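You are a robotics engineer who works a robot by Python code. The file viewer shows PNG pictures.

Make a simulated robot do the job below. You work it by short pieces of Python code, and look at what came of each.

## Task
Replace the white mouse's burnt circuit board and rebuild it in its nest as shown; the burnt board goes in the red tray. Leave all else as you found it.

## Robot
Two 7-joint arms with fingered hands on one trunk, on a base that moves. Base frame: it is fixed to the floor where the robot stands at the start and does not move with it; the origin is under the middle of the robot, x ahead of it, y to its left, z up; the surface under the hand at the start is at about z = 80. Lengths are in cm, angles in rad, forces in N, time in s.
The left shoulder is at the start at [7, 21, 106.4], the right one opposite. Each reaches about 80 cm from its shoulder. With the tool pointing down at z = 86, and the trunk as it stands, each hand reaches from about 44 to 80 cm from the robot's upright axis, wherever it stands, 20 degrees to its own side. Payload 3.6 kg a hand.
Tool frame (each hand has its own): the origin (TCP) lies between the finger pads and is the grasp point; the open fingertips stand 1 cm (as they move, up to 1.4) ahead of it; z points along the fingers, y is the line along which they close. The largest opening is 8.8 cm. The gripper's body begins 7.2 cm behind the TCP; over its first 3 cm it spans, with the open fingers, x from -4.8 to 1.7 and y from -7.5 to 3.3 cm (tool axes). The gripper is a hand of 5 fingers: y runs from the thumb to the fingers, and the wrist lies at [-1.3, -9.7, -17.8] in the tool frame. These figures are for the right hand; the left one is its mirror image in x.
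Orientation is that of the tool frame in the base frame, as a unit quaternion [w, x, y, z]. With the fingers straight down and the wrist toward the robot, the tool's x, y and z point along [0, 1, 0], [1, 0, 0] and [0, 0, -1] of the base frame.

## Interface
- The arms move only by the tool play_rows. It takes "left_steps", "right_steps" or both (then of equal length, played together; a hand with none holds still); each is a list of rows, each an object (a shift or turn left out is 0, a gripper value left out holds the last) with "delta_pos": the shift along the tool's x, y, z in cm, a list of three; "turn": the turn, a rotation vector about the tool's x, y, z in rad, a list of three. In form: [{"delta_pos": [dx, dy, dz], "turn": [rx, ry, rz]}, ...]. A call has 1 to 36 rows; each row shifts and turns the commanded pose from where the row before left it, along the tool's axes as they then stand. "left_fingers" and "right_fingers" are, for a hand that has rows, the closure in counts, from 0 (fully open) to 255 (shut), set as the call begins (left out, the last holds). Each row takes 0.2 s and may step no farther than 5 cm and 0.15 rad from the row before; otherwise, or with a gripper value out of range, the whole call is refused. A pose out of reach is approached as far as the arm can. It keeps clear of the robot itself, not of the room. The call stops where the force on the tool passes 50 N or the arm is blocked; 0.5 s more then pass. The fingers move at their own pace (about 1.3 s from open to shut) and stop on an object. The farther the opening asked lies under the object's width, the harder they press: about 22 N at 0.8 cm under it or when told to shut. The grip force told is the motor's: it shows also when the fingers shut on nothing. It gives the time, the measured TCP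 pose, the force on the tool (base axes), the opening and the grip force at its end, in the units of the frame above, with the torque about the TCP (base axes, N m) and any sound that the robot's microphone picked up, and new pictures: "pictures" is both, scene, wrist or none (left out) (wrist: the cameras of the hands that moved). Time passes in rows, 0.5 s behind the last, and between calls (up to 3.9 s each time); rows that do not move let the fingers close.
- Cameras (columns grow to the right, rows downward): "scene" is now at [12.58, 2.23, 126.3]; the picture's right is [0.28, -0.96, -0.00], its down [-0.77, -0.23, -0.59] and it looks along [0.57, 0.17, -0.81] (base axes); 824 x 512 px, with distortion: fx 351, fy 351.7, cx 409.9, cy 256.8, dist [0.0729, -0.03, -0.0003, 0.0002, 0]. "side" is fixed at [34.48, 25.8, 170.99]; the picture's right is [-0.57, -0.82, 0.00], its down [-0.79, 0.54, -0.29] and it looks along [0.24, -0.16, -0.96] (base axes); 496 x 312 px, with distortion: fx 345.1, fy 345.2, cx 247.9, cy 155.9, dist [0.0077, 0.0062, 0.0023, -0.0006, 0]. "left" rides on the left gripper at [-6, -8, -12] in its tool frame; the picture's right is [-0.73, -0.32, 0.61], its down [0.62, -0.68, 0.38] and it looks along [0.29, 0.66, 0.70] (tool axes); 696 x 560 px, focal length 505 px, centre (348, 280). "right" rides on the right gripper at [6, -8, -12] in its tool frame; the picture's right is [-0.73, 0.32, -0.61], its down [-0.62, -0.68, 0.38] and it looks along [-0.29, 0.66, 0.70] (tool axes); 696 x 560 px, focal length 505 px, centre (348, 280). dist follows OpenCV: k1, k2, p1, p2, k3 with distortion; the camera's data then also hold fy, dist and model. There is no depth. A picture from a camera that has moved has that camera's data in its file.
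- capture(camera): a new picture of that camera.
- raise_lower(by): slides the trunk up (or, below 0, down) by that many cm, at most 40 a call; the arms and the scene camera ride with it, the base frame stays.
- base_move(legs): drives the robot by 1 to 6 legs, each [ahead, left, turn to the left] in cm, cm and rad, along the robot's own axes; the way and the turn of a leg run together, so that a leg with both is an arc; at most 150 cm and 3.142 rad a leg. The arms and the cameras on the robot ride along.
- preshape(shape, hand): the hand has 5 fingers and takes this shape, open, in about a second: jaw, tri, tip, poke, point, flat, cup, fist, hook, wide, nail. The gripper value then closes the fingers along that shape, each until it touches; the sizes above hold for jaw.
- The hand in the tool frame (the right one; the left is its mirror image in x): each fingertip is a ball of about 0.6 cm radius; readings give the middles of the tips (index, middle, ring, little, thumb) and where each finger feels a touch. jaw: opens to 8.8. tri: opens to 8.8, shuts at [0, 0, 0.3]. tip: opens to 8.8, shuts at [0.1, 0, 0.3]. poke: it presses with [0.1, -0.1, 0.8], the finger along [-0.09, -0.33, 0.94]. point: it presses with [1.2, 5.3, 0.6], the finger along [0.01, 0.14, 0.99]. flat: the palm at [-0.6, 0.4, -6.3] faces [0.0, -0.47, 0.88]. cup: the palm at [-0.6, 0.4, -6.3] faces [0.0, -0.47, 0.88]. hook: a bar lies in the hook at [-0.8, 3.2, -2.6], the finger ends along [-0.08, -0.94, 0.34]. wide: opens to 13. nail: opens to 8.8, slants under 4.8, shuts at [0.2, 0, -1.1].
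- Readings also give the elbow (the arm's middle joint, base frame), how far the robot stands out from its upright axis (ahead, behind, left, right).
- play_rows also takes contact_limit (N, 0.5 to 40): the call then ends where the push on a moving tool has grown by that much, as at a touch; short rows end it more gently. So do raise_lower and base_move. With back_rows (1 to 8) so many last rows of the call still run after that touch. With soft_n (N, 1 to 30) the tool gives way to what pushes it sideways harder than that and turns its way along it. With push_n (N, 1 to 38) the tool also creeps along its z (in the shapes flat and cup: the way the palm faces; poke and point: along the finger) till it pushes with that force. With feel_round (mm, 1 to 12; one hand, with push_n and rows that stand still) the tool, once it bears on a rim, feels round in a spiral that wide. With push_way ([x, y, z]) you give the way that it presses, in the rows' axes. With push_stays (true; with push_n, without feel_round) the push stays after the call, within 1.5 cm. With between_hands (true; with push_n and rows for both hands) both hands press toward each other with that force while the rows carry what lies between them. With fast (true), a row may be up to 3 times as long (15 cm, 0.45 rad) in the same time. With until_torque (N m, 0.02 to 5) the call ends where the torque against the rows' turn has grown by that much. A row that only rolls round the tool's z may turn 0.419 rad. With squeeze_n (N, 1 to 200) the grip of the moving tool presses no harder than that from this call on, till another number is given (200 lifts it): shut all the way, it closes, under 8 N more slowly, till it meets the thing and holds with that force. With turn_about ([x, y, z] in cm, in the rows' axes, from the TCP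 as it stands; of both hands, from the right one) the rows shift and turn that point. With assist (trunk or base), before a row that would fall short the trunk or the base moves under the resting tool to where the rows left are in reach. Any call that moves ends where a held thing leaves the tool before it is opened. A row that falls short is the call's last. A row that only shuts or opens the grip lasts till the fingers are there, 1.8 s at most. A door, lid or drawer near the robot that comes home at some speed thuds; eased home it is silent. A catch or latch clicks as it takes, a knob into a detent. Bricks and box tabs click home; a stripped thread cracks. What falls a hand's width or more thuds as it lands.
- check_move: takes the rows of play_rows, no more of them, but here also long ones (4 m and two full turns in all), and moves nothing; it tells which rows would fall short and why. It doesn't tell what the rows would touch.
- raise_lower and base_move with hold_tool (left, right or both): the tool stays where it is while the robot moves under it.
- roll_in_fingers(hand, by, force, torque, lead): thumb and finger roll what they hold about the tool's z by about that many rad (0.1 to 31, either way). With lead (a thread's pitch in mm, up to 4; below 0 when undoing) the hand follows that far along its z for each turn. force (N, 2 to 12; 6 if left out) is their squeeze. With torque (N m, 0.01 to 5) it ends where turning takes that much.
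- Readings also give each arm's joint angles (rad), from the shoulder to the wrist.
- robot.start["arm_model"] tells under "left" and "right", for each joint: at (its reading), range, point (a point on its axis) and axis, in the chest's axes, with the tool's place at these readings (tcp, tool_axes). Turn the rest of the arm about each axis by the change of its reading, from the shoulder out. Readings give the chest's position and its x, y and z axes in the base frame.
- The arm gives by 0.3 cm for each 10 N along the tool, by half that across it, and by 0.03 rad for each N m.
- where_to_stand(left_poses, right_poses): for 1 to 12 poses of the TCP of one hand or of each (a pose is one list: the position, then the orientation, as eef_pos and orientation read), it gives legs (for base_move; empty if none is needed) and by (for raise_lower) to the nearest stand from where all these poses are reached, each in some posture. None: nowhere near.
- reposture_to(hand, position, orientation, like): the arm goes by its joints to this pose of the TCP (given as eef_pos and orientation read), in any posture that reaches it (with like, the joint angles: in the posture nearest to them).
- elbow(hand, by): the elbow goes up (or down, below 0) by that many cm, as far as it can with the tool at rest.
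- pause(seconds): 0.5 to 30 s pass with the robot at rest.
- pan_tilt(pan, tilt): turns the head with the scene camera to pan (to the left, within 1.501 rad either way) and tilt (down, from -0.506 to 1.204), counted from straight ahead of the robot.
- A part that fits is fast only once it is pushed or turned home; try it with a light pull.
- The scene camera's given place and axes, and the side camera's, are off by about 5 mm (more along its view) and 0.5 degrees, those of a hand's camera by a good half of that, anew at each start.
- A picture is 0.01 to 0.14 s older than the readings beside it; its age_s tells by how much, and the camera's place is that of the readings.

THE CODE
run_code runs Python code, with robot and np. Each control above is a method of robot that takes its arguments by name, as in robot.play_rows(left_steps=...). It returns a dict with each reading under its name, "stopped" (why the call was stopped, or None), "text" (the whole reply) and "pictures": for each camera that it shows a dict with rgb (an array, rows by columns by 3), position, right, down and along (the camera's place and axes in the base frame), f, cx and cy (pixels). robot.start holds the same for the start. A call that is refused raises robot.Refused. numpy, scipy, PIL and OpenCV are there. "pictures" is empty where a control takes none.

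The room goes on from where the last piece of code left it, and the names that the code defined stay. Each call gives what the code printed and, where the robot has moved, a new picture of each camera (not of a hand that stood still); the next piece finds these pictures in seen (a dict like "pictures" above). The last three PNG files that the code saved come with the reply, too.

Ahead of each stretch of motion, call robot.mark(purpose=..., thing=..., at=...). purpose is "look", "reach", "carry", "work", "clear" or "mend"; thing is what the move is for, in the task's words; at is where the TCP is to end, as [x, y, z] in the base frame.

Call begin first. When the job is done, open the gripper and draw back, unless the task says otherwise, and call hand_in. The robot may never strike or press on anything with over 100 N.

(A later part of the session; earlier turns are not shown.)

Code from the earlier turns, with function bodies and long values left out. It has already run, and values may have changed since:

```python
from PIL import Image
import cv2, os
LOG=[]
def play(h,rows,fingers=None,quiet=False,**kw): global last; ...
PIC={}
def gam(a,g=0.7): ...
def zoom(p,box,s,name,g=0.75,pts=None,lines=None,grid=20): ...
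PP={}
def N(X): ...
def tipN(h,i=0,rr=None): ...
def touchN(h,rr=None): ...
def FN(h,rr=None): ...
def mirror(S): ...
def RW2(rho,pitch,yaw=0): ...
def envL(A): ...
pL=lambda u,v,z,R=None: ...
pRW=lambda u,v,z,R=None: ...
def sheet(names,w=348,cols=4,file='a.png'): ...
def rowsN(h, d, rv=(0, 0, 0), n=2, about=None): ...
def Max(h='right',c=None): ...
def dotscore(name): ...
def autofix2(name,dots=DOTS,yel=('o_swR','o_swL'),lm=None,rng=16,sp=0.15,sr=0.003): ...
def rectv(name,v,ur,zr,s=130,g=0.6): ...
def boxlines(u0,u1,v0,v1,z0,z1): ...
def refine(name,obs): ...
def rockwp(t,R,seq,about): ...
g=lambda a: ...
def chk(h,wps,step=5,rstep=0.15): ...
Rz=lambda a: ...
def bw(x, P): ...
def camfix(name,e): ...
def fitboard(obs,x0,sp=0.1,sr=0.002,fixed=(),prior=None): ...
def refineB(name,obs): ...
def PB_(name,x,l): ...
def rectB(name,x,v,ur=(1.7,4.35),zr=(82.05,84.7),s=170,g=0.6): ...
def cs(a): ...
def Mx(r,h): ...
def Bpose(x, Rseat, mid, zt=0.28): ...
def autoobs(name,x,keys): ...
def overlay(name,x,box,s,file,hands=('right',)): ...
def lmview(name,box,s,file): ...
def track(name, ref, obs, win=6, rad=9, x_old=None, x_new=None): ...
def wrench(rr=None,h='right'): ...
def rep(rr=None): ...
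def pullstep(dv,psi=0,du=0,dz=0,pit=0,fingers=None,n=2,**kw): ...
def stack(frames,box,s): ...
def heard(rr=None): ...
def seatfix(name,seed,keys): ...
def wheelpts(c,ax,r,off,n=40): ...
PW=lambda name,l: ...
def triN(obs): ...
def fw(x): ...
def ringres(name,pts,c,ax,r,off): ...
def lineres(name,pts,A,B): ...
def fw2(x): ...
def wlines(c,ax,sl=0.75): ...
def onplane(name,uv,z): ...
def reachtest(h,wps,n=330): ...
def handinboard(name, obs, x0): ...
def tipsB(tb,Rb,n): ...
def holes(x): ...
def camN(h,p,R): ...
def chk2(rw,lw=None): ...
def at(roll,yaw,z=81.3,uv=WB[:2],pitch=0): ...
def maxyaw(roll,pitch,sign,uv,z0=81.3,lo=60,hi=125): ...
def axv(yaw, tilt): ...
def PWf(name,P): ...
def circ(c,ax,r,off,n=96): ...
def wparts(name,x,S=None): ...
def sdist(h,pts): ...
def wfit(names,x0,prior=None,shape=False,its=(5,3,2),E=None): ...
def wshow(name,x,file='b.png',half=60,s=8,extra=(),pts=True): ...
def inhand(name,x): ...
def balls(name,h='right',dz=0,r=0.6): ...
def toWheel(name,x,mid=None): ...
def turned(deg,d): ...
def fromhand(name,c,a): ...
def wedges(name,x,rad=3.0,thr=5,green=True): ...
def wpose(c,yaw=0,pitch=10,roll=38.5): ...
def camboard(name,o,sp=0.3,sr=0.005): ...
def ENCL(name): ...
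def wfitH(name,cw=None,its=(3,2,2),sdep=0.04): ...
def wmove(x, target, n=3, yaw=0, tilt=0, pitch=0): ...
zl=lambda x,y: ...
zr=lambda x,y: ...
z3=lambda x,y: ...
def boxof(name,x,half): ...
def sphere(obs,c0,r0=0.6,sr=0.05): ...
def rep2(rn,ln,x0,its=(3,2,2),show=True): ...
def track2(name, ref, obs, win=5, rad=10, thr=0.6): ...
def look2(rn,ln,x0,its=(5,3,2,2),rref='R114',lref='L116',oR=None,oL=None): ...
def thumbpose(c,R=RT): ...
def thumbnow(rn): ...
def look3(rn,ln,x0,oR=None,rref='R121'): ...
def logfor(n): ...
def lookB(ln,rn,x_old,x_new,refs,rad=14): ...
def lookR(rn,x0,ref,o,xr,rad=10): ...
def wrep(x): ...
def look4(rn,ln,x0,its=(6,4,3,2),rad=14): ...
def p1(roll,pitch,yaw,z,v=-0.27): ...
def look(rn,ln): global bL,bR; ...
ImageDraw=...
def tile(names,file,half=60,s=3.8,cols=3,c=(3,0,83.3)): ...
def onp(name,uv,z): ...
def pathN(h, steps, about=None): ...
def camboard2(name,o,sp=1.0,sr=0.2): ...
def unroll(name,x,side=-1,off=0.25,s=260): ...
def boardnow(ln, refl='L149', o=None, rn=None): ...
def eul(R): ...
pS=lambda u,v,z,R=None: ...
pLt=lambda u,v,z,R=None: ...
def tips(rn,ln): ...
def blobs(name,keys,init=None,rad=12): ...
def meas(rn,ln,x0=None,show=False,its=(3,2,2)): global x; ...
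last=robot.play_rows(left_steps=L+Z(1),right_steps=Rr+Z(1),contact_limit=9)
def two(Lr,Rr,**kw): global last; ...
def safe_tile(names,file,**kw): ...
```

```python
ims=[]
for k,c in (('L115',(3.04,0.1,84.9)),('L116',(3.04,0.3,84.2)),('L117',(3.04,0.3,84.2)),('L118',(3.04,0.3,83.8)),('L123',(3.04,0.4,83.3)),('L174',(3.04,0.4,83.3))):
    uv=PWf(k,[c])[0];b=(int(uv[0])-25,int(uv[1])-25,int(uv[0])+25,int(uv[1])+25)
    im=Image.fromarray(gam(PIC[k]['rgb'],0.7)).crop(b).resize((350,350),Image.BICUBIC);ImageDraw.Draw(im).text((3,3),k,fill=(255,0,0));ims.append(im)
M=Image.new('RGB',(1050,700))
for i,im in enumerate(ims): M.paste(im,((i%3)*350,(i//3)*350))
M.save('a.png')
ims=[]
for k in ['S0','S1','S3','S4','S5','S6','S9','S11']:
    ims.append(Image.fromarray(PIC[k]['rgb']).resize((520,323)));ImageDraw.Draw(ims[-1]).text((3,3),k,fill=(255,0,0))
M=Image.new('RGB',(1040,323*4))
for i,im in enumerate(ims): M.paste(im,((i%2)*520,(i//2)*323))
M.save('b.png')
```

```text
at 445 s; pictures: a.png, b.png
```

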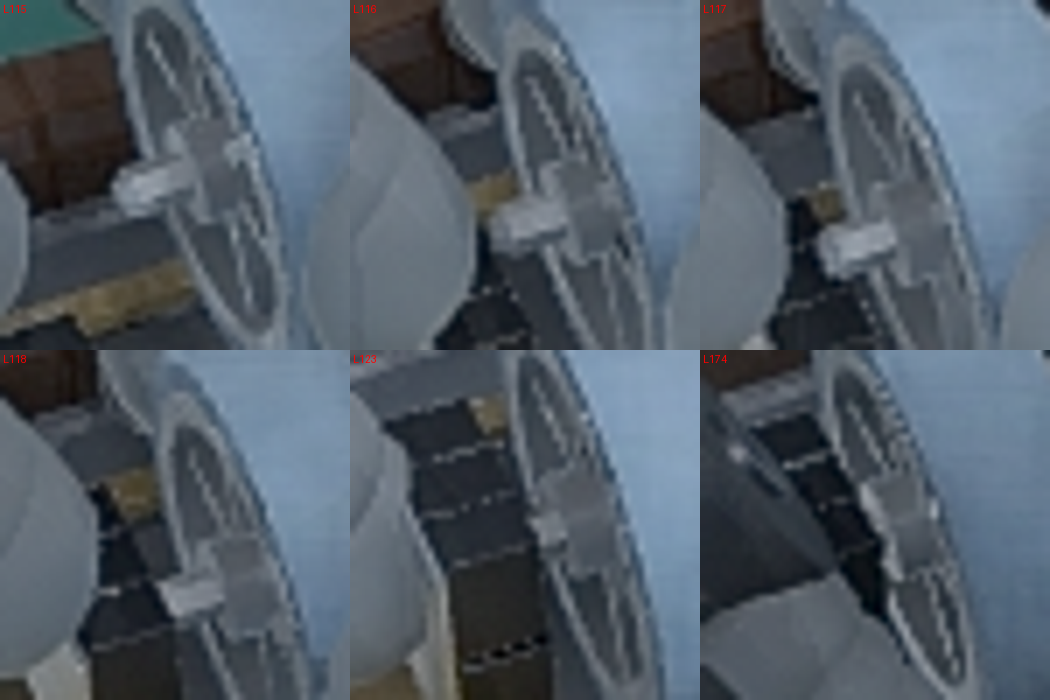

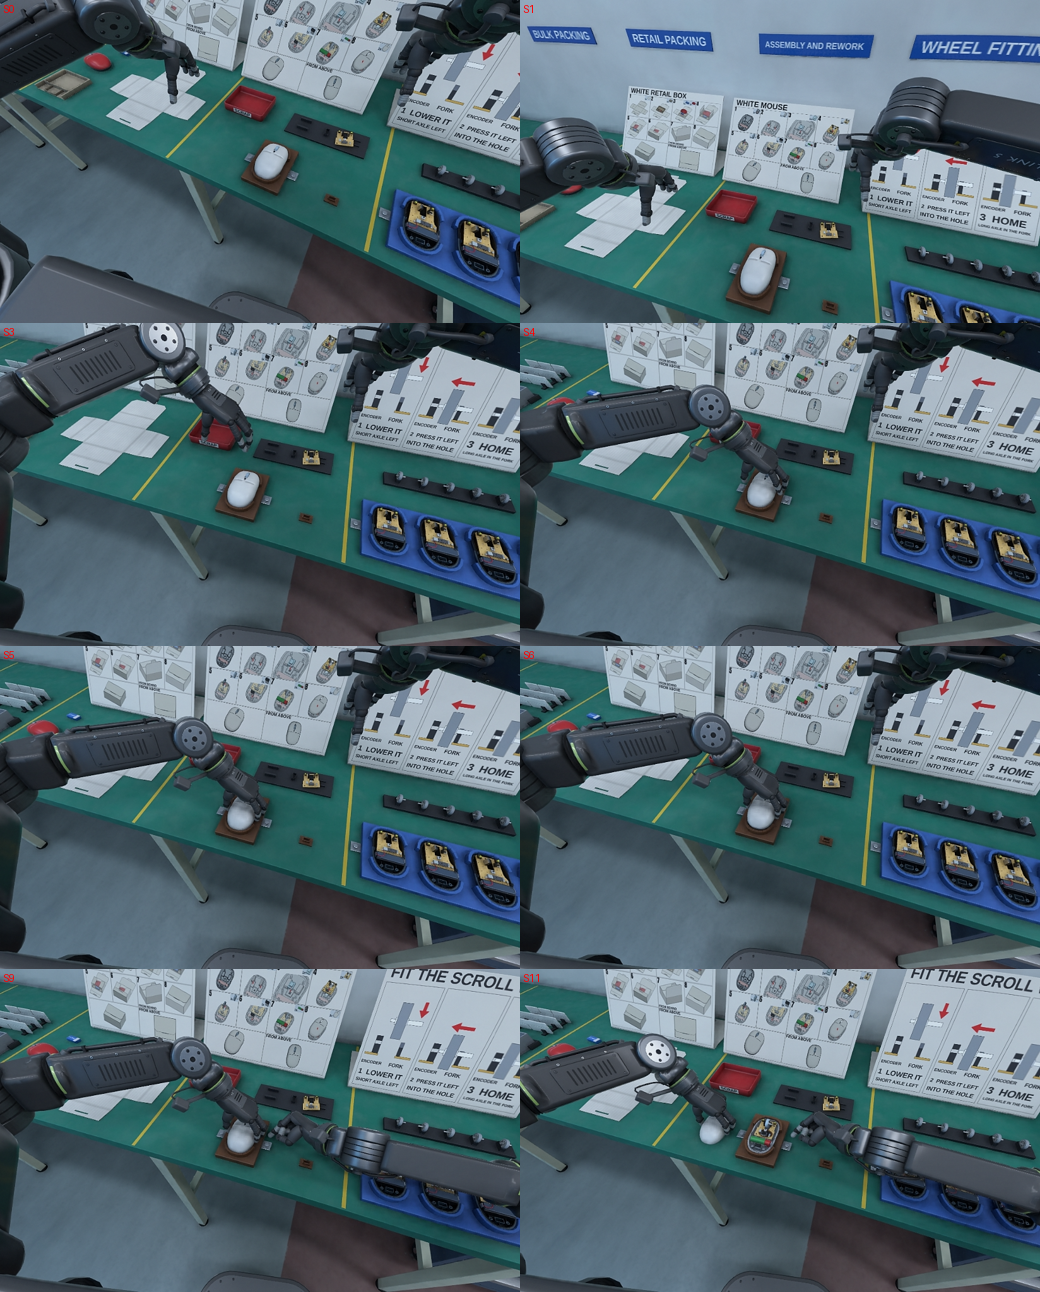

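```python
zoom(PIC['S11'],(550,0,824,240),3.8,'a.png',g=1.0)
zoom(PIC['S1'],(530,200,824,400),3.5,'b.png',g=1.0)
# hand camera pictures that may show the sheet
ims=[]
for k in [k for k in PIC if k[0]=='R'][:24]:
    im=Image.fromarray(PIC[k]['rgb']).resize((232,187));ImageDraw.Draw(im).text((3,3),k,fill=(255,0,0));ims.append(im)
M=Image.new('RGB',(232*5,187*5))
for i,im in enumerate(ims): M.paste(im,((i%5)*232,(i//5)*187))
M.save('c.png')
```

```text
at 445 s; pictures: a.png, b.png, c.png
```

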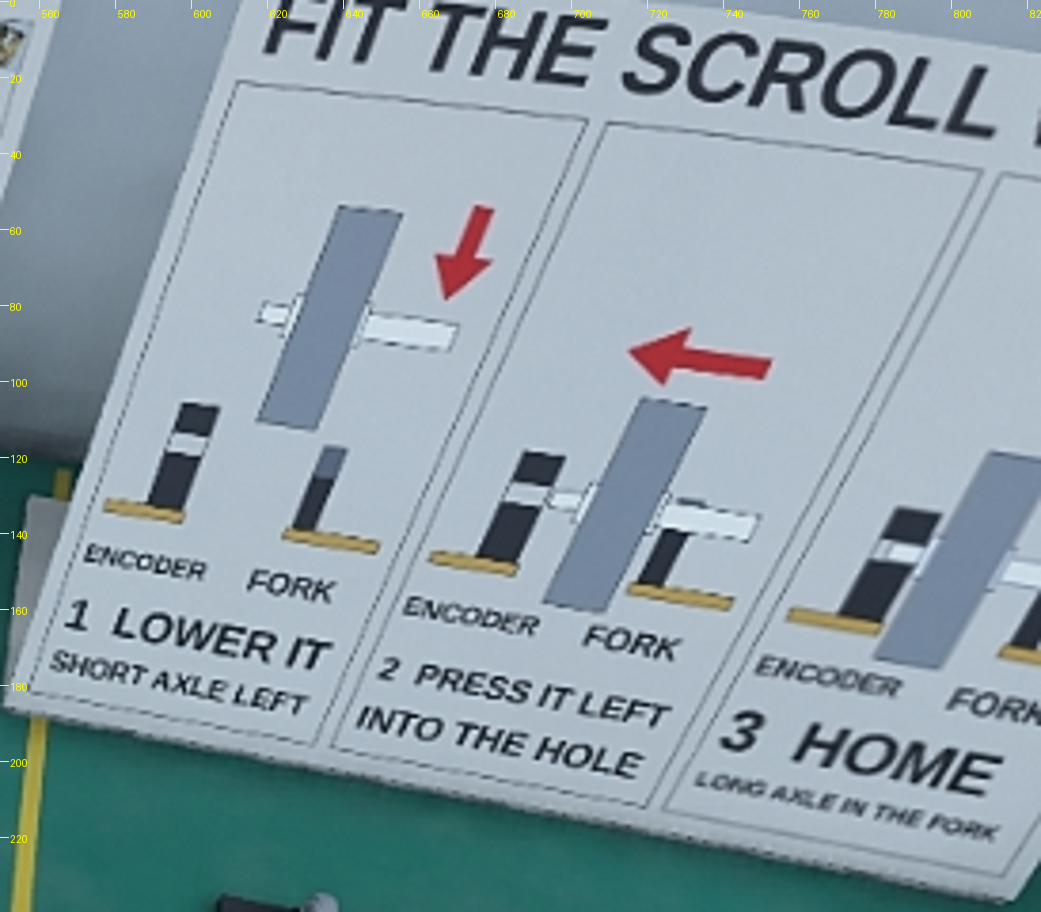

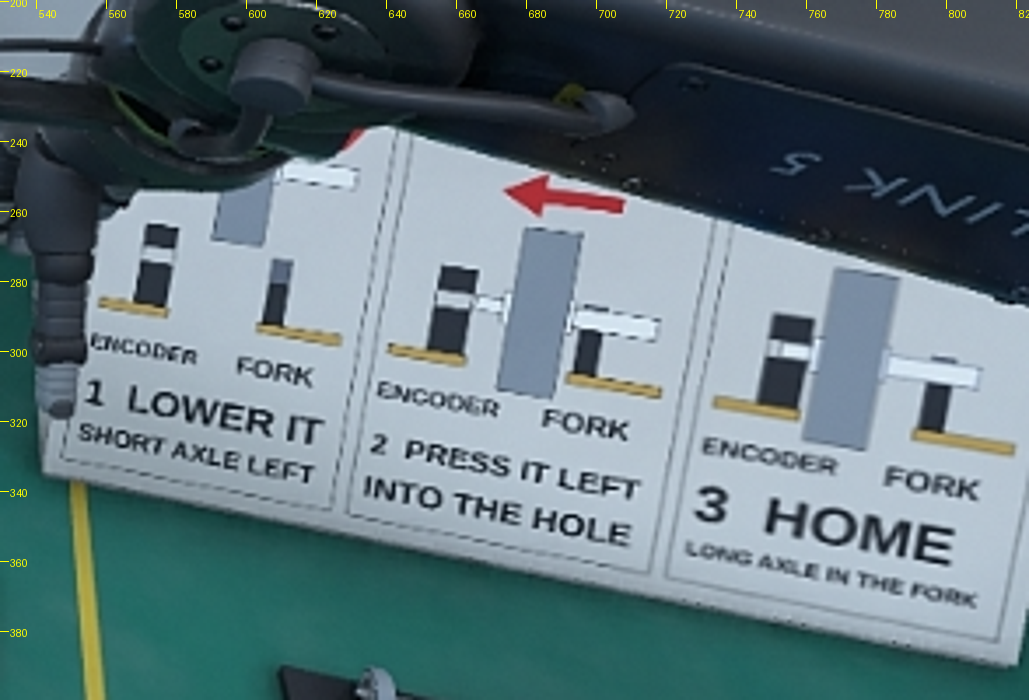

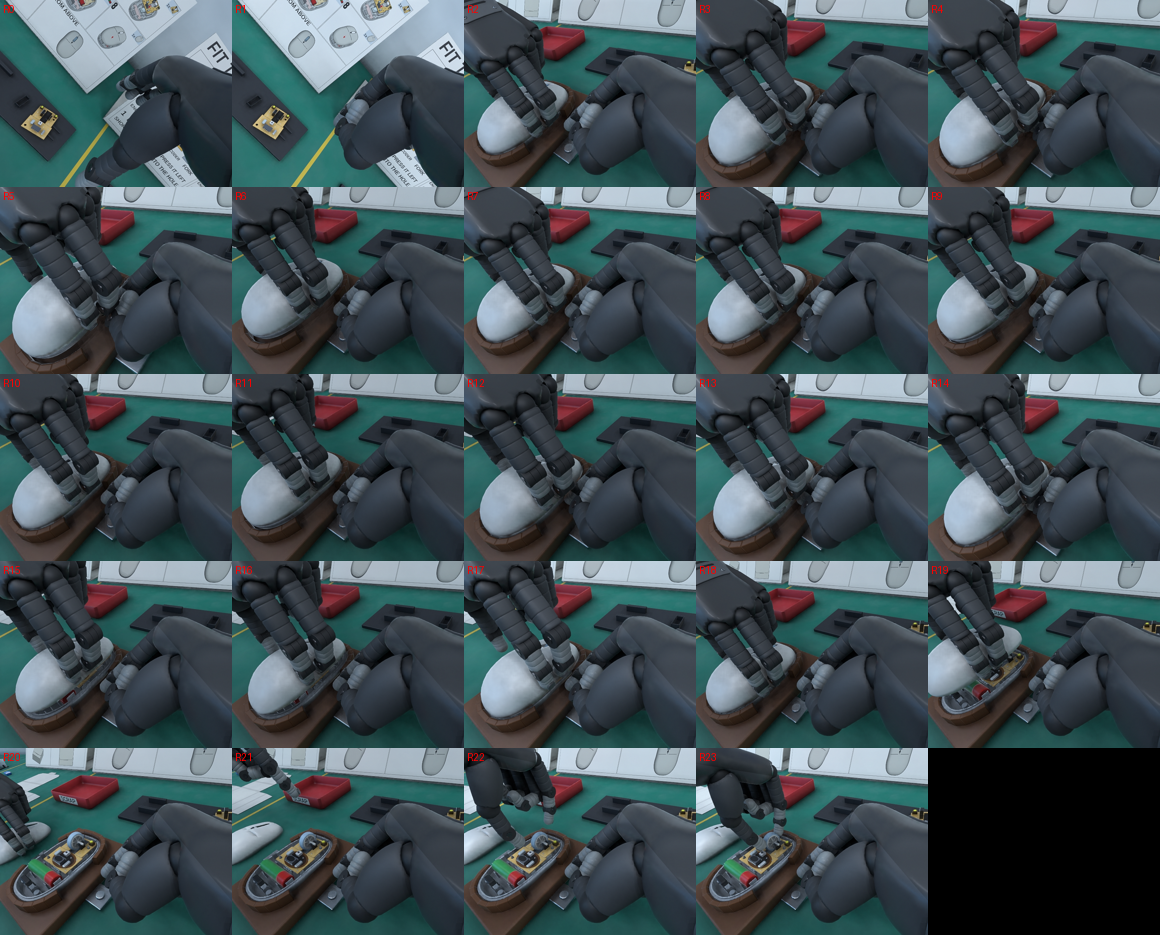

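```python
print(len(LOG))
def tt(r):
    for l in r['text'].split('\n'):
        if l.startswith('time') or l.startswith('t:'): return l
    return ''
print(LOG[-1]['text'])
for i,r in enumerate(LOG):
    try:
        FR=FN('right',r);FL=FN('left',r)
        h=[l for l in r['text'].split('\n') if 'heard' in l]
        if np.linalg.norm(FR)>7 or np.linalg.norm(FL)>14 or h:
            print(i,r.get('time'),'R',FR.round(0),'L',FL.round(0),'gripR',r['right_gripper_force'],'gap',r['right_finger_gap'],'I',tipN('right',0,r).round(1),'T',tipN('right',4,r).round(1),h,str(r['stopped'])[:30])
    except Exception as e: print(i,'err',e)
```

```text
.09, 98.18]
right_eef_pos: [47.22, 6.04, 83.69]
right_orientation: [-0.152, 0.748, 0.618, 0.188]
right_contact_force: [-0.4, 0.3, 0.0]
right_wrist_torque: [-0.02, 0.03, 0.03]
right_finger_gap: 1.88
right_gripper_force: 0.1
right_shape: tip
right_fingertips: [[-0.04, 1.51, 0.31], [-0.69, -0.27, -4.0], [-2.09, -0.61, -4.55], [-3.05, -0.73, -5.16], [0.03, -1.53, 0.2]]
right_joint angles: [1.765, 0.312, -2.033, 2.07, -2.487, 1.121, -0.66]
right_elbow: [36.54, -28.07, 111.47]
left joints allow a turn about the tool's z of: [5.76, -1.92]
trunk travel left (down, up): [-60.2, 33.8]
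robot x, y, heading: [0.19, -0.1, -0.001]
stands out: [50.8, 26.7, 53.5, 34.5]
chest position: [0.24, 0.05, 106.8]
chest axes: [[1.0, -0.0002, -0.0024], [0.0002, 1.0, -0.001], [0.0024, 0.001, 1.0]]
head pan, tilt: [0.122, 0.92]
13 None R [ 0. -6.  4.] L [-1.  2.  1.] gripR 0.2 gap 0.0 I [ 1.2 -3.6 82.3] T [ 1.9 -6.2 84.7] [] None
14 None R [  1. -16.   2.] L [-1.  4.  1.] gripR 0.0 gap 0.0 I [ 1.3 -3.6 82.2] T [ 2.  -6.2 84.7] [] None
15 None R [ -6. -14.   8.] L [-2.  6.  1.] gripR 0.0 gap 0.0 I [ 1.2 -2.7 82.4] T [ 1.7 -5.3 84.9] [] None
28 None R [ 1. -8. -5.] L [-0.  1.  3.] gripR 0.1 gap 0.0 I [ 1.1 -3.6 83. ] T [ 1.6 -6.2 85.4] [] None
29 None R [  6. -19.   1.] L [-1.  2.  4.] gripR 0.0 gap 0.0 I [ 0.6 -3.7 82.8] T [ 1.9 -5.8 84.9] ['heard: pop'] None
48 None R [-0. -0. -0.] L [ 3. 13.  5.] gripR 0.0 gap 0.0 I [ 1.2 -6.8 83.8] T [ 1.7 -9.5 86.3] [] None
59 None R [ 0.  0. -0.] L [-2. 14.  9.] gripR 0.1 gap 0.0 I [ 1.  -6.8 83.8] T [ 1.5 -9.5 86.4] [] None
64 None R [ 0. -0. -0.] L [ 2.  1. 14.] gripR 0.1 gap 3.16 I [ 5.1 -0.2 84.9] T [ 0.6 -0.2 85.5] [] None
67 None R [ 1. -1.  7.] L [ 1. -0. 12.] gripR 6.5 gap 1.38 I [ 3.5 -0.7 84.3] T [ 2.2 -0.8 84.3] [] None
70 None R [ 2. 17.  4.] L [-1. -4. 13.] gripR 0.2 gap 1.23 I [ 4.   0.7 83.7] T [ 1.9  0.8 84.1] [] None
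71 None R [ 2. 21.  6.] L [1. 2. 8.] gripR 1.2 gap 1.0 I [ 4.2  0.8 83.4] T [ 1.6  0.4 84. ] [] None
72 None R [-2.  4.  4.] L [ 3.  7. 12.] gripR 0.3 gap 1.04 I [ 4.2  0.8 83.4] T [ 1.6  0.5 83.9] [] None
73 None R [-2.  3.  3.] L [ 3.  9. 14.] gripR 0.9 gap 1.04 I [ 4.2  0.8 83.4] T [ 1.6  0.4 83.9] [] None
74 None R [ 2. 24.  4.] L [-2.  3. 12.] gripR 0.1 gap 0.98 I [ 4.2  0.6 83.3] T [ 1.4 -0.1 83.8] [] None
75 None R [ 1. 34.  5.] L [ 0.  1. 11.] gripR 21.9 gap 0.81 I [ 3.9  0.7 83.4] T [ 1.7  0.1 83.9] [] None
76 None R [-2. 20.  4.] L [ 2.  4. 13.] gripR 21.8 gap 0.74 I [ 3.8  0.6 83.6] T [ 1.8  0.1 84. ] [] None
77 None R [-2. 18.  4.] L [ 3.  3. 17.] gripR 21.7 gap 0.74 I [ 3.8  0.6 83.6] T [ 1.8  0.1 84. ] [] None
78 None R [-2. 17. -6.] L [ 3.  2. 20.] gripR 22.5 gap 0.73 I [ 3.8  0.7 83.6] T [ 1.9  0.1 84. ] [] None
79 None R [4. 1. 8.] L [ 4.  5. 20.] gripR 22.2 gap 0.58 I [ 3.5  0.6 84.1] T [ 2.9  0.8 84.6] [] None
80 None R [1. 0. 0.] L [ 1.  2. 21.] gripR 0.0 gap 2.05 I [ 4.7  0.4 83.6] T [ 1.3  0.4 83.9] [] None
81 None R [ 0. -0.  0.] L [ 7.  3. 14.] gripR 0.0 gap 2.05 I [ 4.7  0.4 83.6] T [ 1.4  0.3 83.8] [] None
85 None R [ 1. 11.  3.] L [2. 2. 9.] gripR 8.7 gap 1.51 I [ 4.2  0.8 83.3] T [ 2.1  0.9 83.8] [] None
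86 None R [ 1. 19.  4.] L [ 3.  0. 11.] gripR 0.8 gap 0.82 I [ 4.6  0.6 83.2] T [ 1.9  1.  83.8] [] None
88 None R [-1. -0.  0.] L [-3.  5. 14.] gripR 0.1 gap 2.3 I [ 4.9  0.2 83.1] T [ 1.2  0.1 83.8] [] None
89 None R [ 1. -0.  0.] L [-5.  6. 13.] gripR 20.3 gap 1.35 I [ 4.6  0.2 83.2] T [ 1.8  0.1 83.8] [] None
90 None R [  5. -10.   9.] L [-8. 11. 13.] gripR 19.7 gap 1.39 I [ 4.6  0.6 83.3] T [ 1.7  0.4 83.8] [] None
91 None R [ 4. -2.  4.] L [-9.  9. 14.] gripR 19.9 gap 1.39 I [ 4.3  0.2 83.4] T [ 1.7  0.1 83.9] [] None
93 None R [3. 2. 3.] L [-0.  1. 25.] gripR 20.2 gap 1.39 I [ 4.4  0.1 83.5] T [ 1.7 -0.1 84. ] [] None
94 None R [ 2. -2.  2.] L [-5.  3. 25.] gripR 4.8 gap 0.03 I [ 3.9 -0.5 84.5] T [ 2.6 -0.6 84.6] [] stopped in row 3 (right hand):
103 None R [-0.  0.  0.] L [-1.  2. 19.] gripR 0.1 gap 2.95 I [  7.2 -18.2  83.7] T [  3.2 -18.2  84.3] [] None
113 None R [0. 2. 2.] L [-3. -2. 14.] gripR 14.7 gap 1.37 I [ 4.5  0.4 83.3] T [ 1.8  0.2 83.9] [] None
114 None R [1. 5. 0.] L [-5. -2. 15.] gripR 13.8 gap 1.38 I [ 4.7  0.2 83.4] T [ 1.8 -0.1 84. ] [] None
115 None R [ 2. 10.  5.] L [-6. -2. 14.] gripR 22.0 gap 1.3 I [ 4.5  0.1 83.3] T [ 1.9  0.  84.1] [] None
116 None R [2. 3. 3.] L [-6.  1. 13.] gripR 0.1 gap 0.78 I [ 4.  -1.  83.8] T [ 3.5 -1.4 84.3] [] None
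117 None R [-0. -1.  1.] L [-6.  2. 13.] gripR 1.3 gap 2.9 I [ 4.7  1.  83.3] T [ 0.9  0.9 83.6] [] None
118 None R [ 2. -2.  1.] L [-6.  1. 13.] gripR 12.1 gap 2.11 I [ 4.4  1.3 83.4] T [ 2.3  1.3 83.8] [] None
119 None R [0. 5. 2.] L [-6. -1. 14.] gripR 12.0 gap 1.36 I [ 4.2  1.  83.6] T [ 2.4  1.1 84. ] [] None
120 None R [ 1. 10.  4.] L [-6. -2. 14.] gripR 5.5 gap 0.95 I [ 4.1  0.8 83.6] T [ 2.2  0.9 84. ] [] None
121 None R [ 1. 21.  4.] L [-6. -4. 15.] gripR 6.2 gap 0.9 I [ 4.   0.9 83.5] T [ 2.3  0.9 84.1] [] None
122 None R [-2. 27.  6.] L [-7. -5. 15.] gripR 6.8 gap 0.91 I [ 4.1  0.6 83.5] T [ 2.3  0.8 83.9] [] None
123 None R [-5. 29. 10.] L [-6. -5. 14.] gripR 7.1 gap 0.9 I [ 4.   0.6 83.7] T [ 2.1  0.8 84.1] [] None
124 None R [1. 4. 3.] L [-7.  0. 13.] gripR 7.6 gap 0.87 I [ 4.   0.8 83.6] T [ 2.7  0.9 83.9] [] None
125 None R [-1. -0. -0.] L [-7. -0. 12.] gripR 0.1 gap 1.69 I [ 4.5  1.2 83.9] T [ 1.7  1.1 83.8] [] None
126 None R [ 1.  0. -0.] L [-7. -0. 14.] gripR 4.4 gap 1.49 I [ 4.5  1.2 83.5] T [ 2.1  1.2 83.5] [] stopped in row 4 (right hand):
127 None R [1. 4. 1.] L [-6. -1. 14.] gripR 2.9 gap 1.55 I [ 4.5  1.  83.3] T [ 2.1  1.1 83.4] [] None
128 None R [ 1. 12.  1.] L [-6. -3. 14.] gripR 3.6 gap 1.56 I [ 4.3  0.9 83.4] T [ 1.9  1.1 83.4] [] None
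129 None R [-0. 20.  2.] L [-7. -4. 14.] gripR 6.5 gap 1.52 I [ 4.2  0.7 83.5] T [ 1.9  1.  83.7] [] None
130 None R [-1. 28.  4.] L [-7. -5. 15.] gripR 7.2 gap 1.52 I [ 4.3  0.6 83.4] T [ 2.   0.9 83.7] [] None
131 None R [-2. 32.  4.] L [-7. -5. 15.] gripR 8.0 gap 1.3 I [ 4.1  0.1 83.1] T [ 1.8  0.5 83.7] [] None
132 None R [-1. -1.  2.] L [-6.  3. 12.] gripR 3.0 gap 0.97 I [ 4.1  0.4 83.4] T [ 2.2  0.6 83.5] [] None
133 None R [-1.  0. -0.] L [-5.  0. 13.] gripR 0.0 gap 3.36 I [ 5.3 -0.2 83.1] T [ 0.9 -0.3 83.9] [] None
134 None R [-0.  0.  0.] L [-7.  1. 13.] gripR 0.0 gap 3.3 I [ 5.2 -0.2 83.1] T [ 0.8  0.2 83.9] [] None
135 None R [1. 0. 1.] L [-6.  0. 13.] gripR 6.3 gap 1.86 I [ 4.7 -0.  83.2] T [ 1.7  0.4 83.8] [] None
136 None R [-0. -0.  0.] L [-6.  1. 13.] gripR 8.9 gap 1.99 I [ 4.5 -0.2 84. ] T [ 1.7 -0.1 84.8] [] None
179 None R [-1. -8.  2.] L [1. 4. 7.] gripR 17.9 gap 1.68 I [ 4.4  0.2 83.4] T [ 1.7  0.3 84. ] [] stopped in row 12 (right hand)
185 None R [ -0. -11.   2.] L [ 8. 11.  5.] gripR 0.2 gap 2.81 I [ 7.  -1.7 83.3] T [ 3.  -1.8 83.6] [] stopped in row 11 (right hand)
186 None R [ 1. -7. -0.] L [6. 6. 1.] gripR 0.0 gap 2.65 I [ 7.1 -1.7 83.3] T [ 3.3 -1.6 83.8] [] stopped in row 9 (right hand):
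189 None R [-5. -5.  3.] L [ 6. 18.  7.] gripR 0.1 gap 2.91 I [ 6.5 -0.6 82.8] T [ 2.3 -0.7 83.1] [] None
209 None R [0. 4. 7.] L [ 0.  1. -0.] gripR 22.0 gap 1.2 I [ 3.1  1.  83.7] T [ 3.4 -0.7 84. ] [] None
210 None R [0. 5. 7.] L [-0. -0. -0.] gripR 5.4 gap 1.48 I [ 3.   1.3 83.7] T [ 3.3 -0.4 84. ] [] None
211 None R [1. 3. 7.] L [-0.  0.  0.] gripR 5.0 gap 1.53 I [ 3.4  1.4 83.8] T [ 3.4 -0.5 84.1] [] None
212 None R [1. 2. 7.] L [0. 1. 0.] gripR 5.3 gap 1.62 I [ 3.4  1.5 83.7] T [ 3.4 -0.3 83.9] [] None
225 None R [ -3. -14.   6.] L [ 5. 13.  9.] gripR 0.0 gap 0.49 I [ 4.  -0.5 83.5] T [ 2.1 -0.7 83.3] [] None
226 None R [ -6. -21.   9.] L [ 6. 18.  8.] gripR 5.1 gap 0.9 I [ 4.1 -0.3 83.6] T [ 2.2 -0.7 83.4] [] None
227 None R [ -4. -23.  15.] L [-4.  6.  4.] gripR 4.5 gap 0.77 I [ 4.  -0.3 83.4] T [ 2.2 -0.6 83.4] [] None
228 None R [ -9. -34.  16.] L [-2.  2.  6.] gripR 4.4 gap 0.79 I [ 4.1 -0.2 83.3] T [ 2.3 -0.5 83.2] [] None
229 None R [ 1. -7.  7.] L [-3. -3. 10.] gripR 5.1 gap 0.72 I [ 3.9 -0.4 83.3] T [ 2.2 -0.6 83.4] [] None
at 445 s; pictures: none, as the robot has not moved
```

```python
safe_tile(['R77','R78','R79','R80','R81','R82','R83','R84','R85'],'a.png',half=50,s=3.45,cols=3)
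safe_tile(['R163','R164','R165','R166','R167','R168','R169','R170','R172'],'b.png',half=50,s=3.45,cols=3)
safe_tile(['L165','L166','L167','L168','L169','L170','L171','L172','L174'],'c.png',half=55,s=3.15,cols=3)
```

```text
at 445 s; pictures: a.png, b.png, c.png
```

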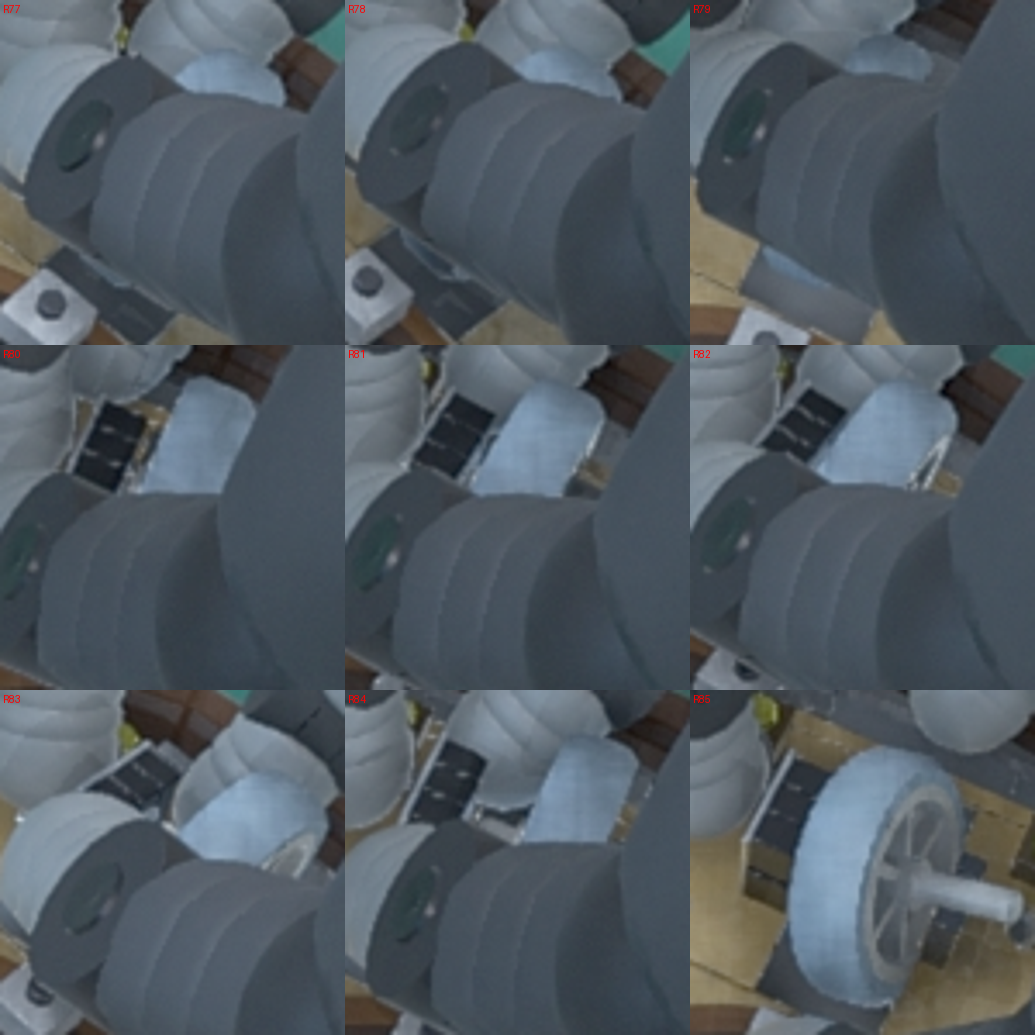

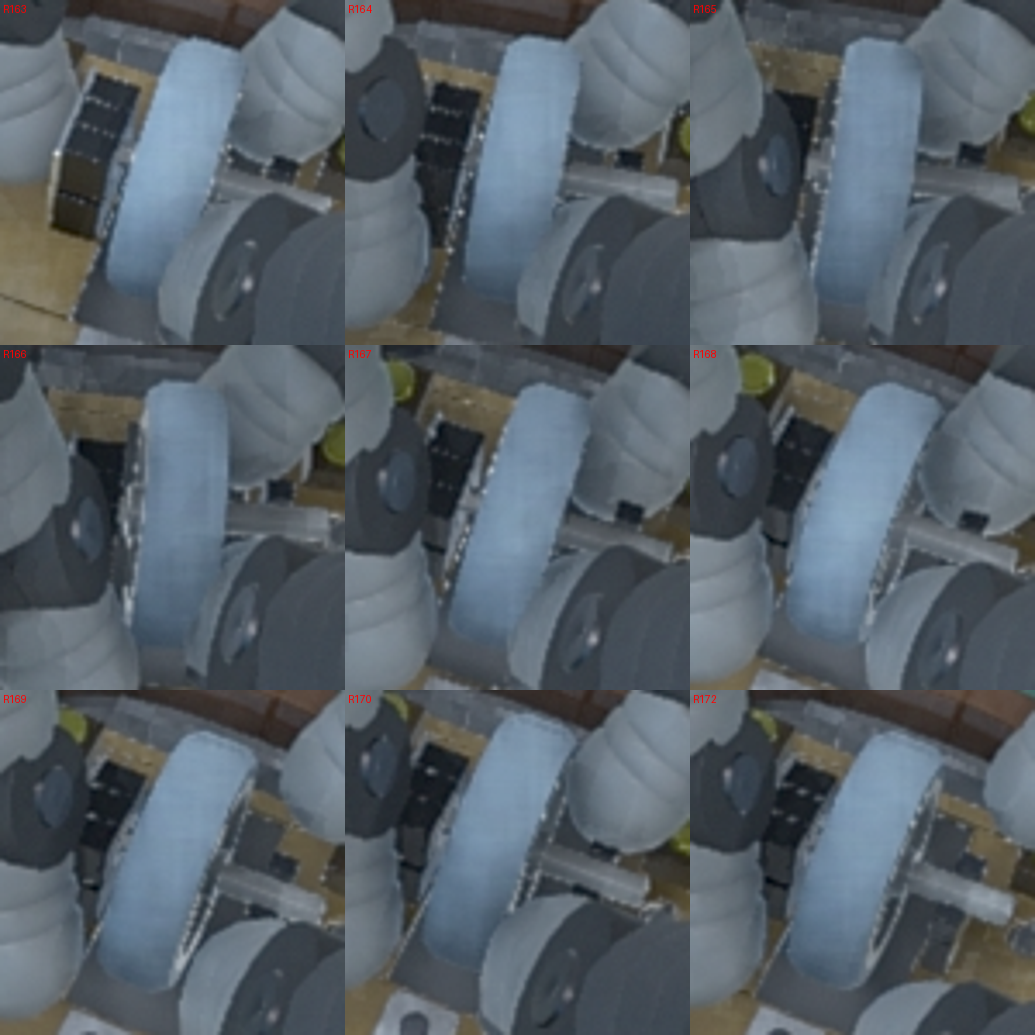

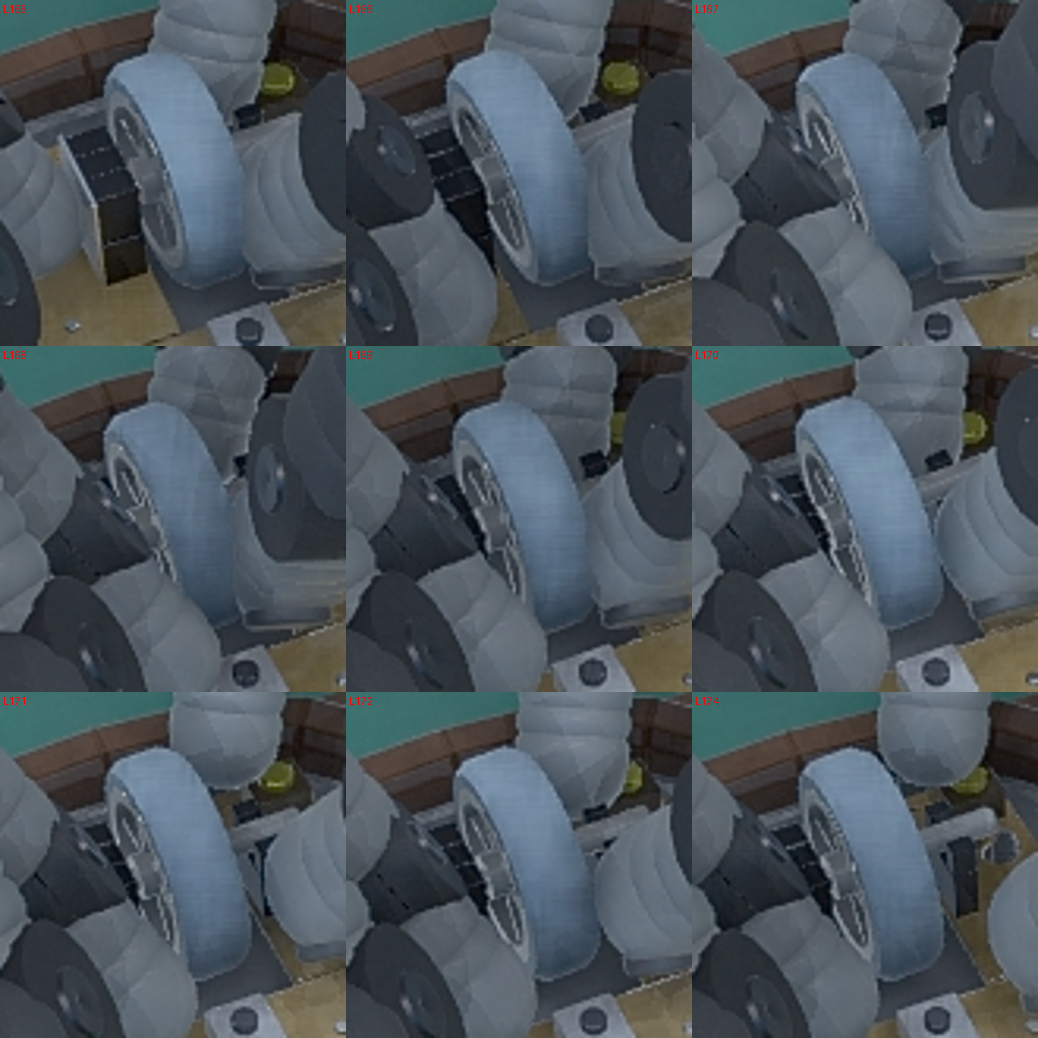

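```python
safe_tile(['R20','R21','R34','R90','R93','R96','R112','R113','R35'],'a.png',half=20,s=8.5,cols=3,c=(3.37,-1.55,82.6))
safe_tile(['R20','R21','R34','R90','R93','R96','R112','R113','R35'],'b.png',half=24,s=7.1,cols=3,c=(-0.28,1.81,82.6))
for k in ['R20','R21','R34','R90','R93','R96','R112','R113','R35']: print(k,N(np.array(PIC[k]['position'])).round(1))
```

```text
R20 [ -5.1 -15.6  95.5]
R21 [ -5.1 -15.6  95.6]
R34 [ -5.  -15.5  95.6]
R90 [ -3.2 -15.6 100.1]
R93 [ -3.2 -15.6 100.1]
R96 [ -3.2 -15.6 100.1]
R112 [-2.3 -5.6 99.8]
R113 [-2.1 -3.7 99.5]
R35 [-3.1 -0.6 99.8]
at 445 s; pictures: a.png, b.png
```

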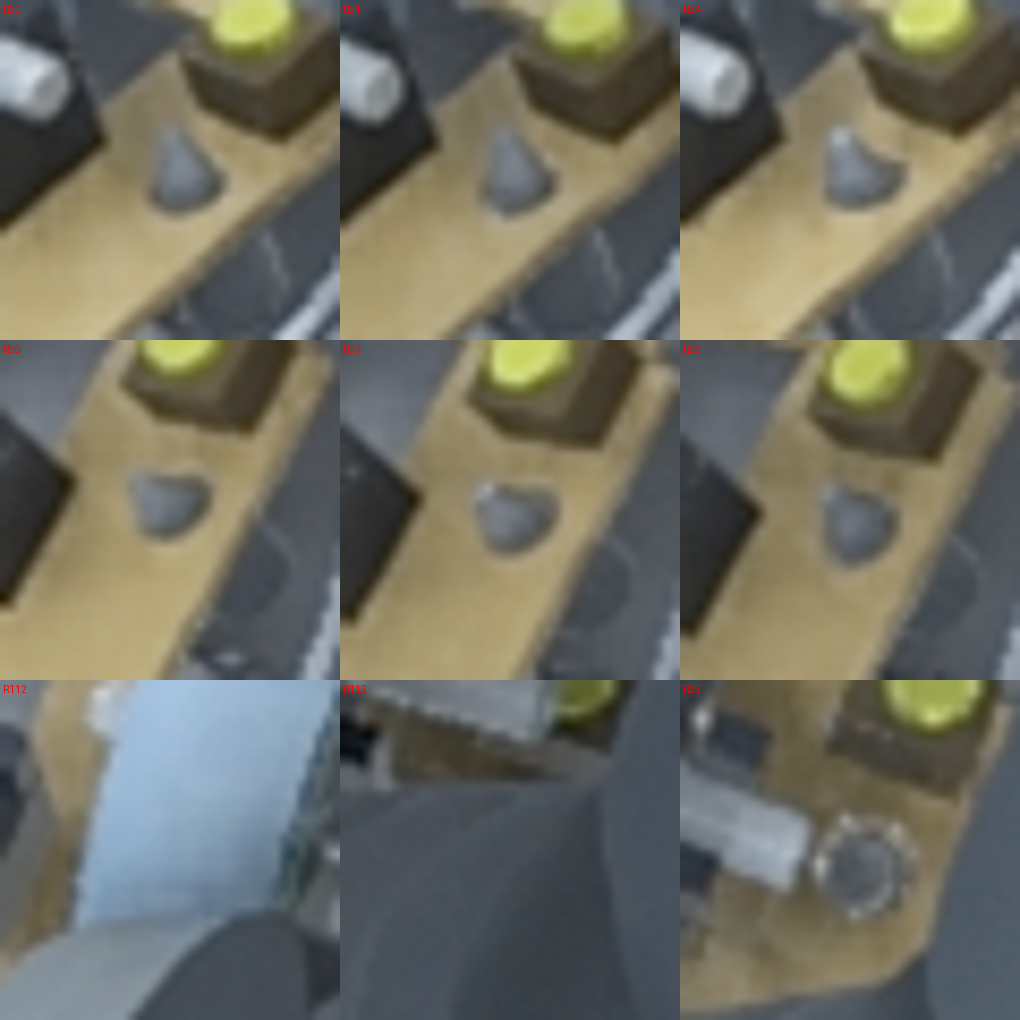

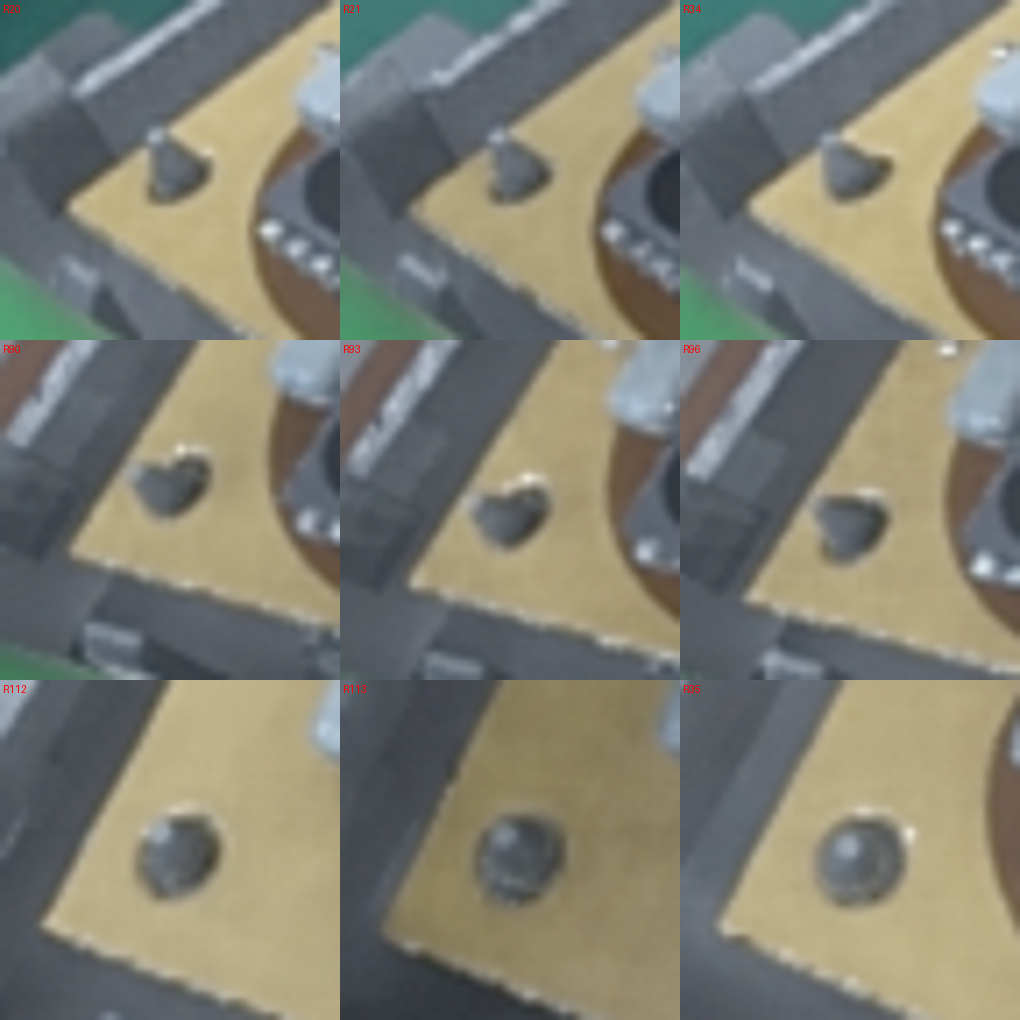

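```python
x0=np.array([3.03,0.0,83.35,0,0])
for rn,ln in [('R161','L163'),('R162','L164'),('R163','L165'),('R164','L166'),('R165','L167'),('R166','L168'),('R167','L169'),('R168','L170'),('R169','L171')]:
    try:
        print(rn,ln,end=' ');y=wfit([rn,ln],x0,its=(4,3,2,2));wrep(y)
    except Exception as e: print('err',e)
```

```text
R161 L163 wheel [ 3.04 -0.1  83.31  0.61 -1.06] sd [0.   0.   0.01 0.13 0.11] rms px 0.26 {'R161': {'t': 77, 'l': 28, 's': 5}, 'L163': {'t': 83, 'l': 28, 's': 3}}
  tip [ 3.03  0.63 83.3 ] end [ 3.05 -1.46 83.34] at fork [ 3.04 -0.85 83.33]
R162 L164 wheel [ 3.03 -0.05 83.35  0.98 -0.94] sd [0.01 0.   0.01 0.17 0.15] rms px 0.34 {'R162': {'t': 55, 'l': 28, 's': 3}, 'L164': {'t': 80, 'l': 30, 's': 1}}
  tip [ 3.02  0.68 83.34] end [ 3.06 -1.4  83.37] at fork [ 3.05 -0.85 83.36]
R163 L165 wheel [ 3.   -0.02 83.37  1.67 -1.15] sd [0.01 0.   0.01 0.21 0.16] rms px 0.37 {'R163': {'t': 58, 'l': 33, 's': 6}, 'L165': {'t': 69, 'l': 21, 's': 4}}
  tip [ 2.98  0.71 83.36] end [ 3.04 -1.37 83.4 ] at fork [ 3.02 -0.85 83.39]
R164 L166 wheel [ 2.99  0.   83.43  1.66 -4.03] sd [0.01 0.   0.01 0.16 0.14] rms px 0.33 {'R164': {'t': 64, 'l': 52, 's': 3}, 'L166': {'t': 69, 'l': 21, 's': 6}}
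  tip [ 2.97  0.73 83.38] end [ 3.03 -1.35 83.53] at fork [ 3.01 -0.85 83.49]
R165 L167 wheel [ 3.01  0.01 83.39  2.1  -0.31] sd [0.01 0.   0.01 0.19 0.19] rms px 0.51 {'R165': {'t': 60, 'l': 46, 's': 6}, 'L167': {'t': 46, 'l': 22, 's': 0}}
  tip [ 2.98  0.74 83.38] end [ 3.06 -1.35 83.39] at fork [ 3.04 -0.85 83.39]
R166 L168 wheel [ 3.02 -0.01 83.37  2.42 -2.14] sd [0.01 0.   0.01 0.2  0.2 ] rms px 0.53 {'R166': {'t': 53, 'l': 48, 's': 5}, 'L168': {'t': 49, 'l': 9, 's': 0}}
  tip [ 2.99  0.72 83.34] end [ 3.08 -1.36 83.42] at fork [ 3.05 -0.85 83.4 ]
R167 L169 wheel [ 3.01 -0.   83.36  1.43 -0.33] sd [0.01 0.   0.01 0.17 0.19] rms px 0.48 {'R167': {'t': 65, 'l': 38, 's': 8}, 'L169': {'t': 52, 'l': 13, 's': 2}}
  tip [ 3.    0.73 83.36] end [ 3.05 -1.36 83.37] at fork [ 3.03 -0.85 83.37]
R168 L170 wheel [ 3.02 -0.01 83.4   1.18 -3.47] sd [0.01 0.   0.01 0.18 0.18] rms px 0.47 {'R168': {'t': 59, 'l': 42, 's': 1}, 'L170': {'t': 72, 'l': 32, 's': 2}}
  tip [ 3.    0.72 83.35] end [ 3.05 -1.36 83.48] at fork [ 3.04 -0.85 83.45]
R169 L171 wheel [ 3.03 -0.03 83.35  1.19 -1.51] sd [0.01 0.   0.01 0.15 0.16] rms px 0.42 {'R169': {'t': 72, 'l': 53, 's': 4}, 'L171': {'t': 70, 'l': 25, 's': 3}}
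  tip [ 3.01  0.7  83.33] end [ 3.06 -1.38 83.38] at fork [ 3.05 -0.85 83.37]
at 445 s; pictures: none, as the robot has not moved
```

```python
def rect(name,z,box=(1.0,5.0,-2.2,2.2),s=110,g=0.7):
    us=np.arange(box[1],box[0],-1/s);vs=np.arange(box[3],box[2],-1/s);V,U=np.meshgrid(vs,us)
    uv=PWf(name,np.c_[U.ravel(),V.ravel(),np.full(U.size,z)]).astype(np.float32)
    im=Image.fromarray(cv2.remap(gam(PIC[name]['rgb'],g),uv[:,0].reshape(U.shape),uv[:,1].reshape(U.shape),cv2.INTER_CUBIC));d=ImageDraw.Draw(im);d.text((3,3),name,fill=(255,0,0))
    for v in np.arange(-2,2.1,0.5): d.line([((box[3]-v)*s,0),((box[3]-v)*s,12)],fill=(255,255,0));d.line([((box[3]-v)*s,im.height),((box[3]-v)*s,im.height-12)],fill=(255,255,0))
    return im
def mosaic(ims,cols,file):
    w,h=ims[0].size;M=Image.new('RGB',(w*cols,h*((len(ims)+cols-1)//cols)))
    for i,im in enumerate(ims): M.paste(im,((i%cols)*w,(i//cols)*h))
    M.save(file)
for k in ['R35','R36','R37','R54','R66','R169','R172','R164']: print(k,N(np.array(PIC[k]['position'])).round(1),PP[k].round(3))
mosaic([rect(k,83.37) for k in ['R35','R36','R169','R172']],2,'a.png')
mosaic([rect(k,83.37) for k in ['R54','R66','R164','R167']],2,'b.png')
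```

```text
R35 [-3.1 -0.6 99.8] [ 0.15  0.15 -0.03  0.   -0.    0.  ]
R36 [-3.2 -0.7 99.8] [ 0.1   0.05  0.02  0.   -0.   -0.  ]
R37 [-2.9 -0.4 98.6] [ 0.14  0.11  0.1   0.   -0.   -0.  ]
R54 [-2.8 -0.4 98.2] [ 0.14 -0.26  0.31 -0.   -0.   -0.  ]
R66 [-2.1 -0.2 99.6] [ 0.26  0.02 -0.02  0.    0.    0.  ]
R169 [-4.8 -1.5 97.2] [ 0.11  0.07 -0.1   0.01 -0.01  0.  ]
R172 [-5.1 -1.7 97.1] [ 0.08  0.05 -0.14 -0.   -0.01  0.  ]
R164 [-5.4  0.2 96.7] [-0.03  0.08 -0.13  0.01 -0.02 -0.01]
at 445 s; pictures: a.png, b.png
```

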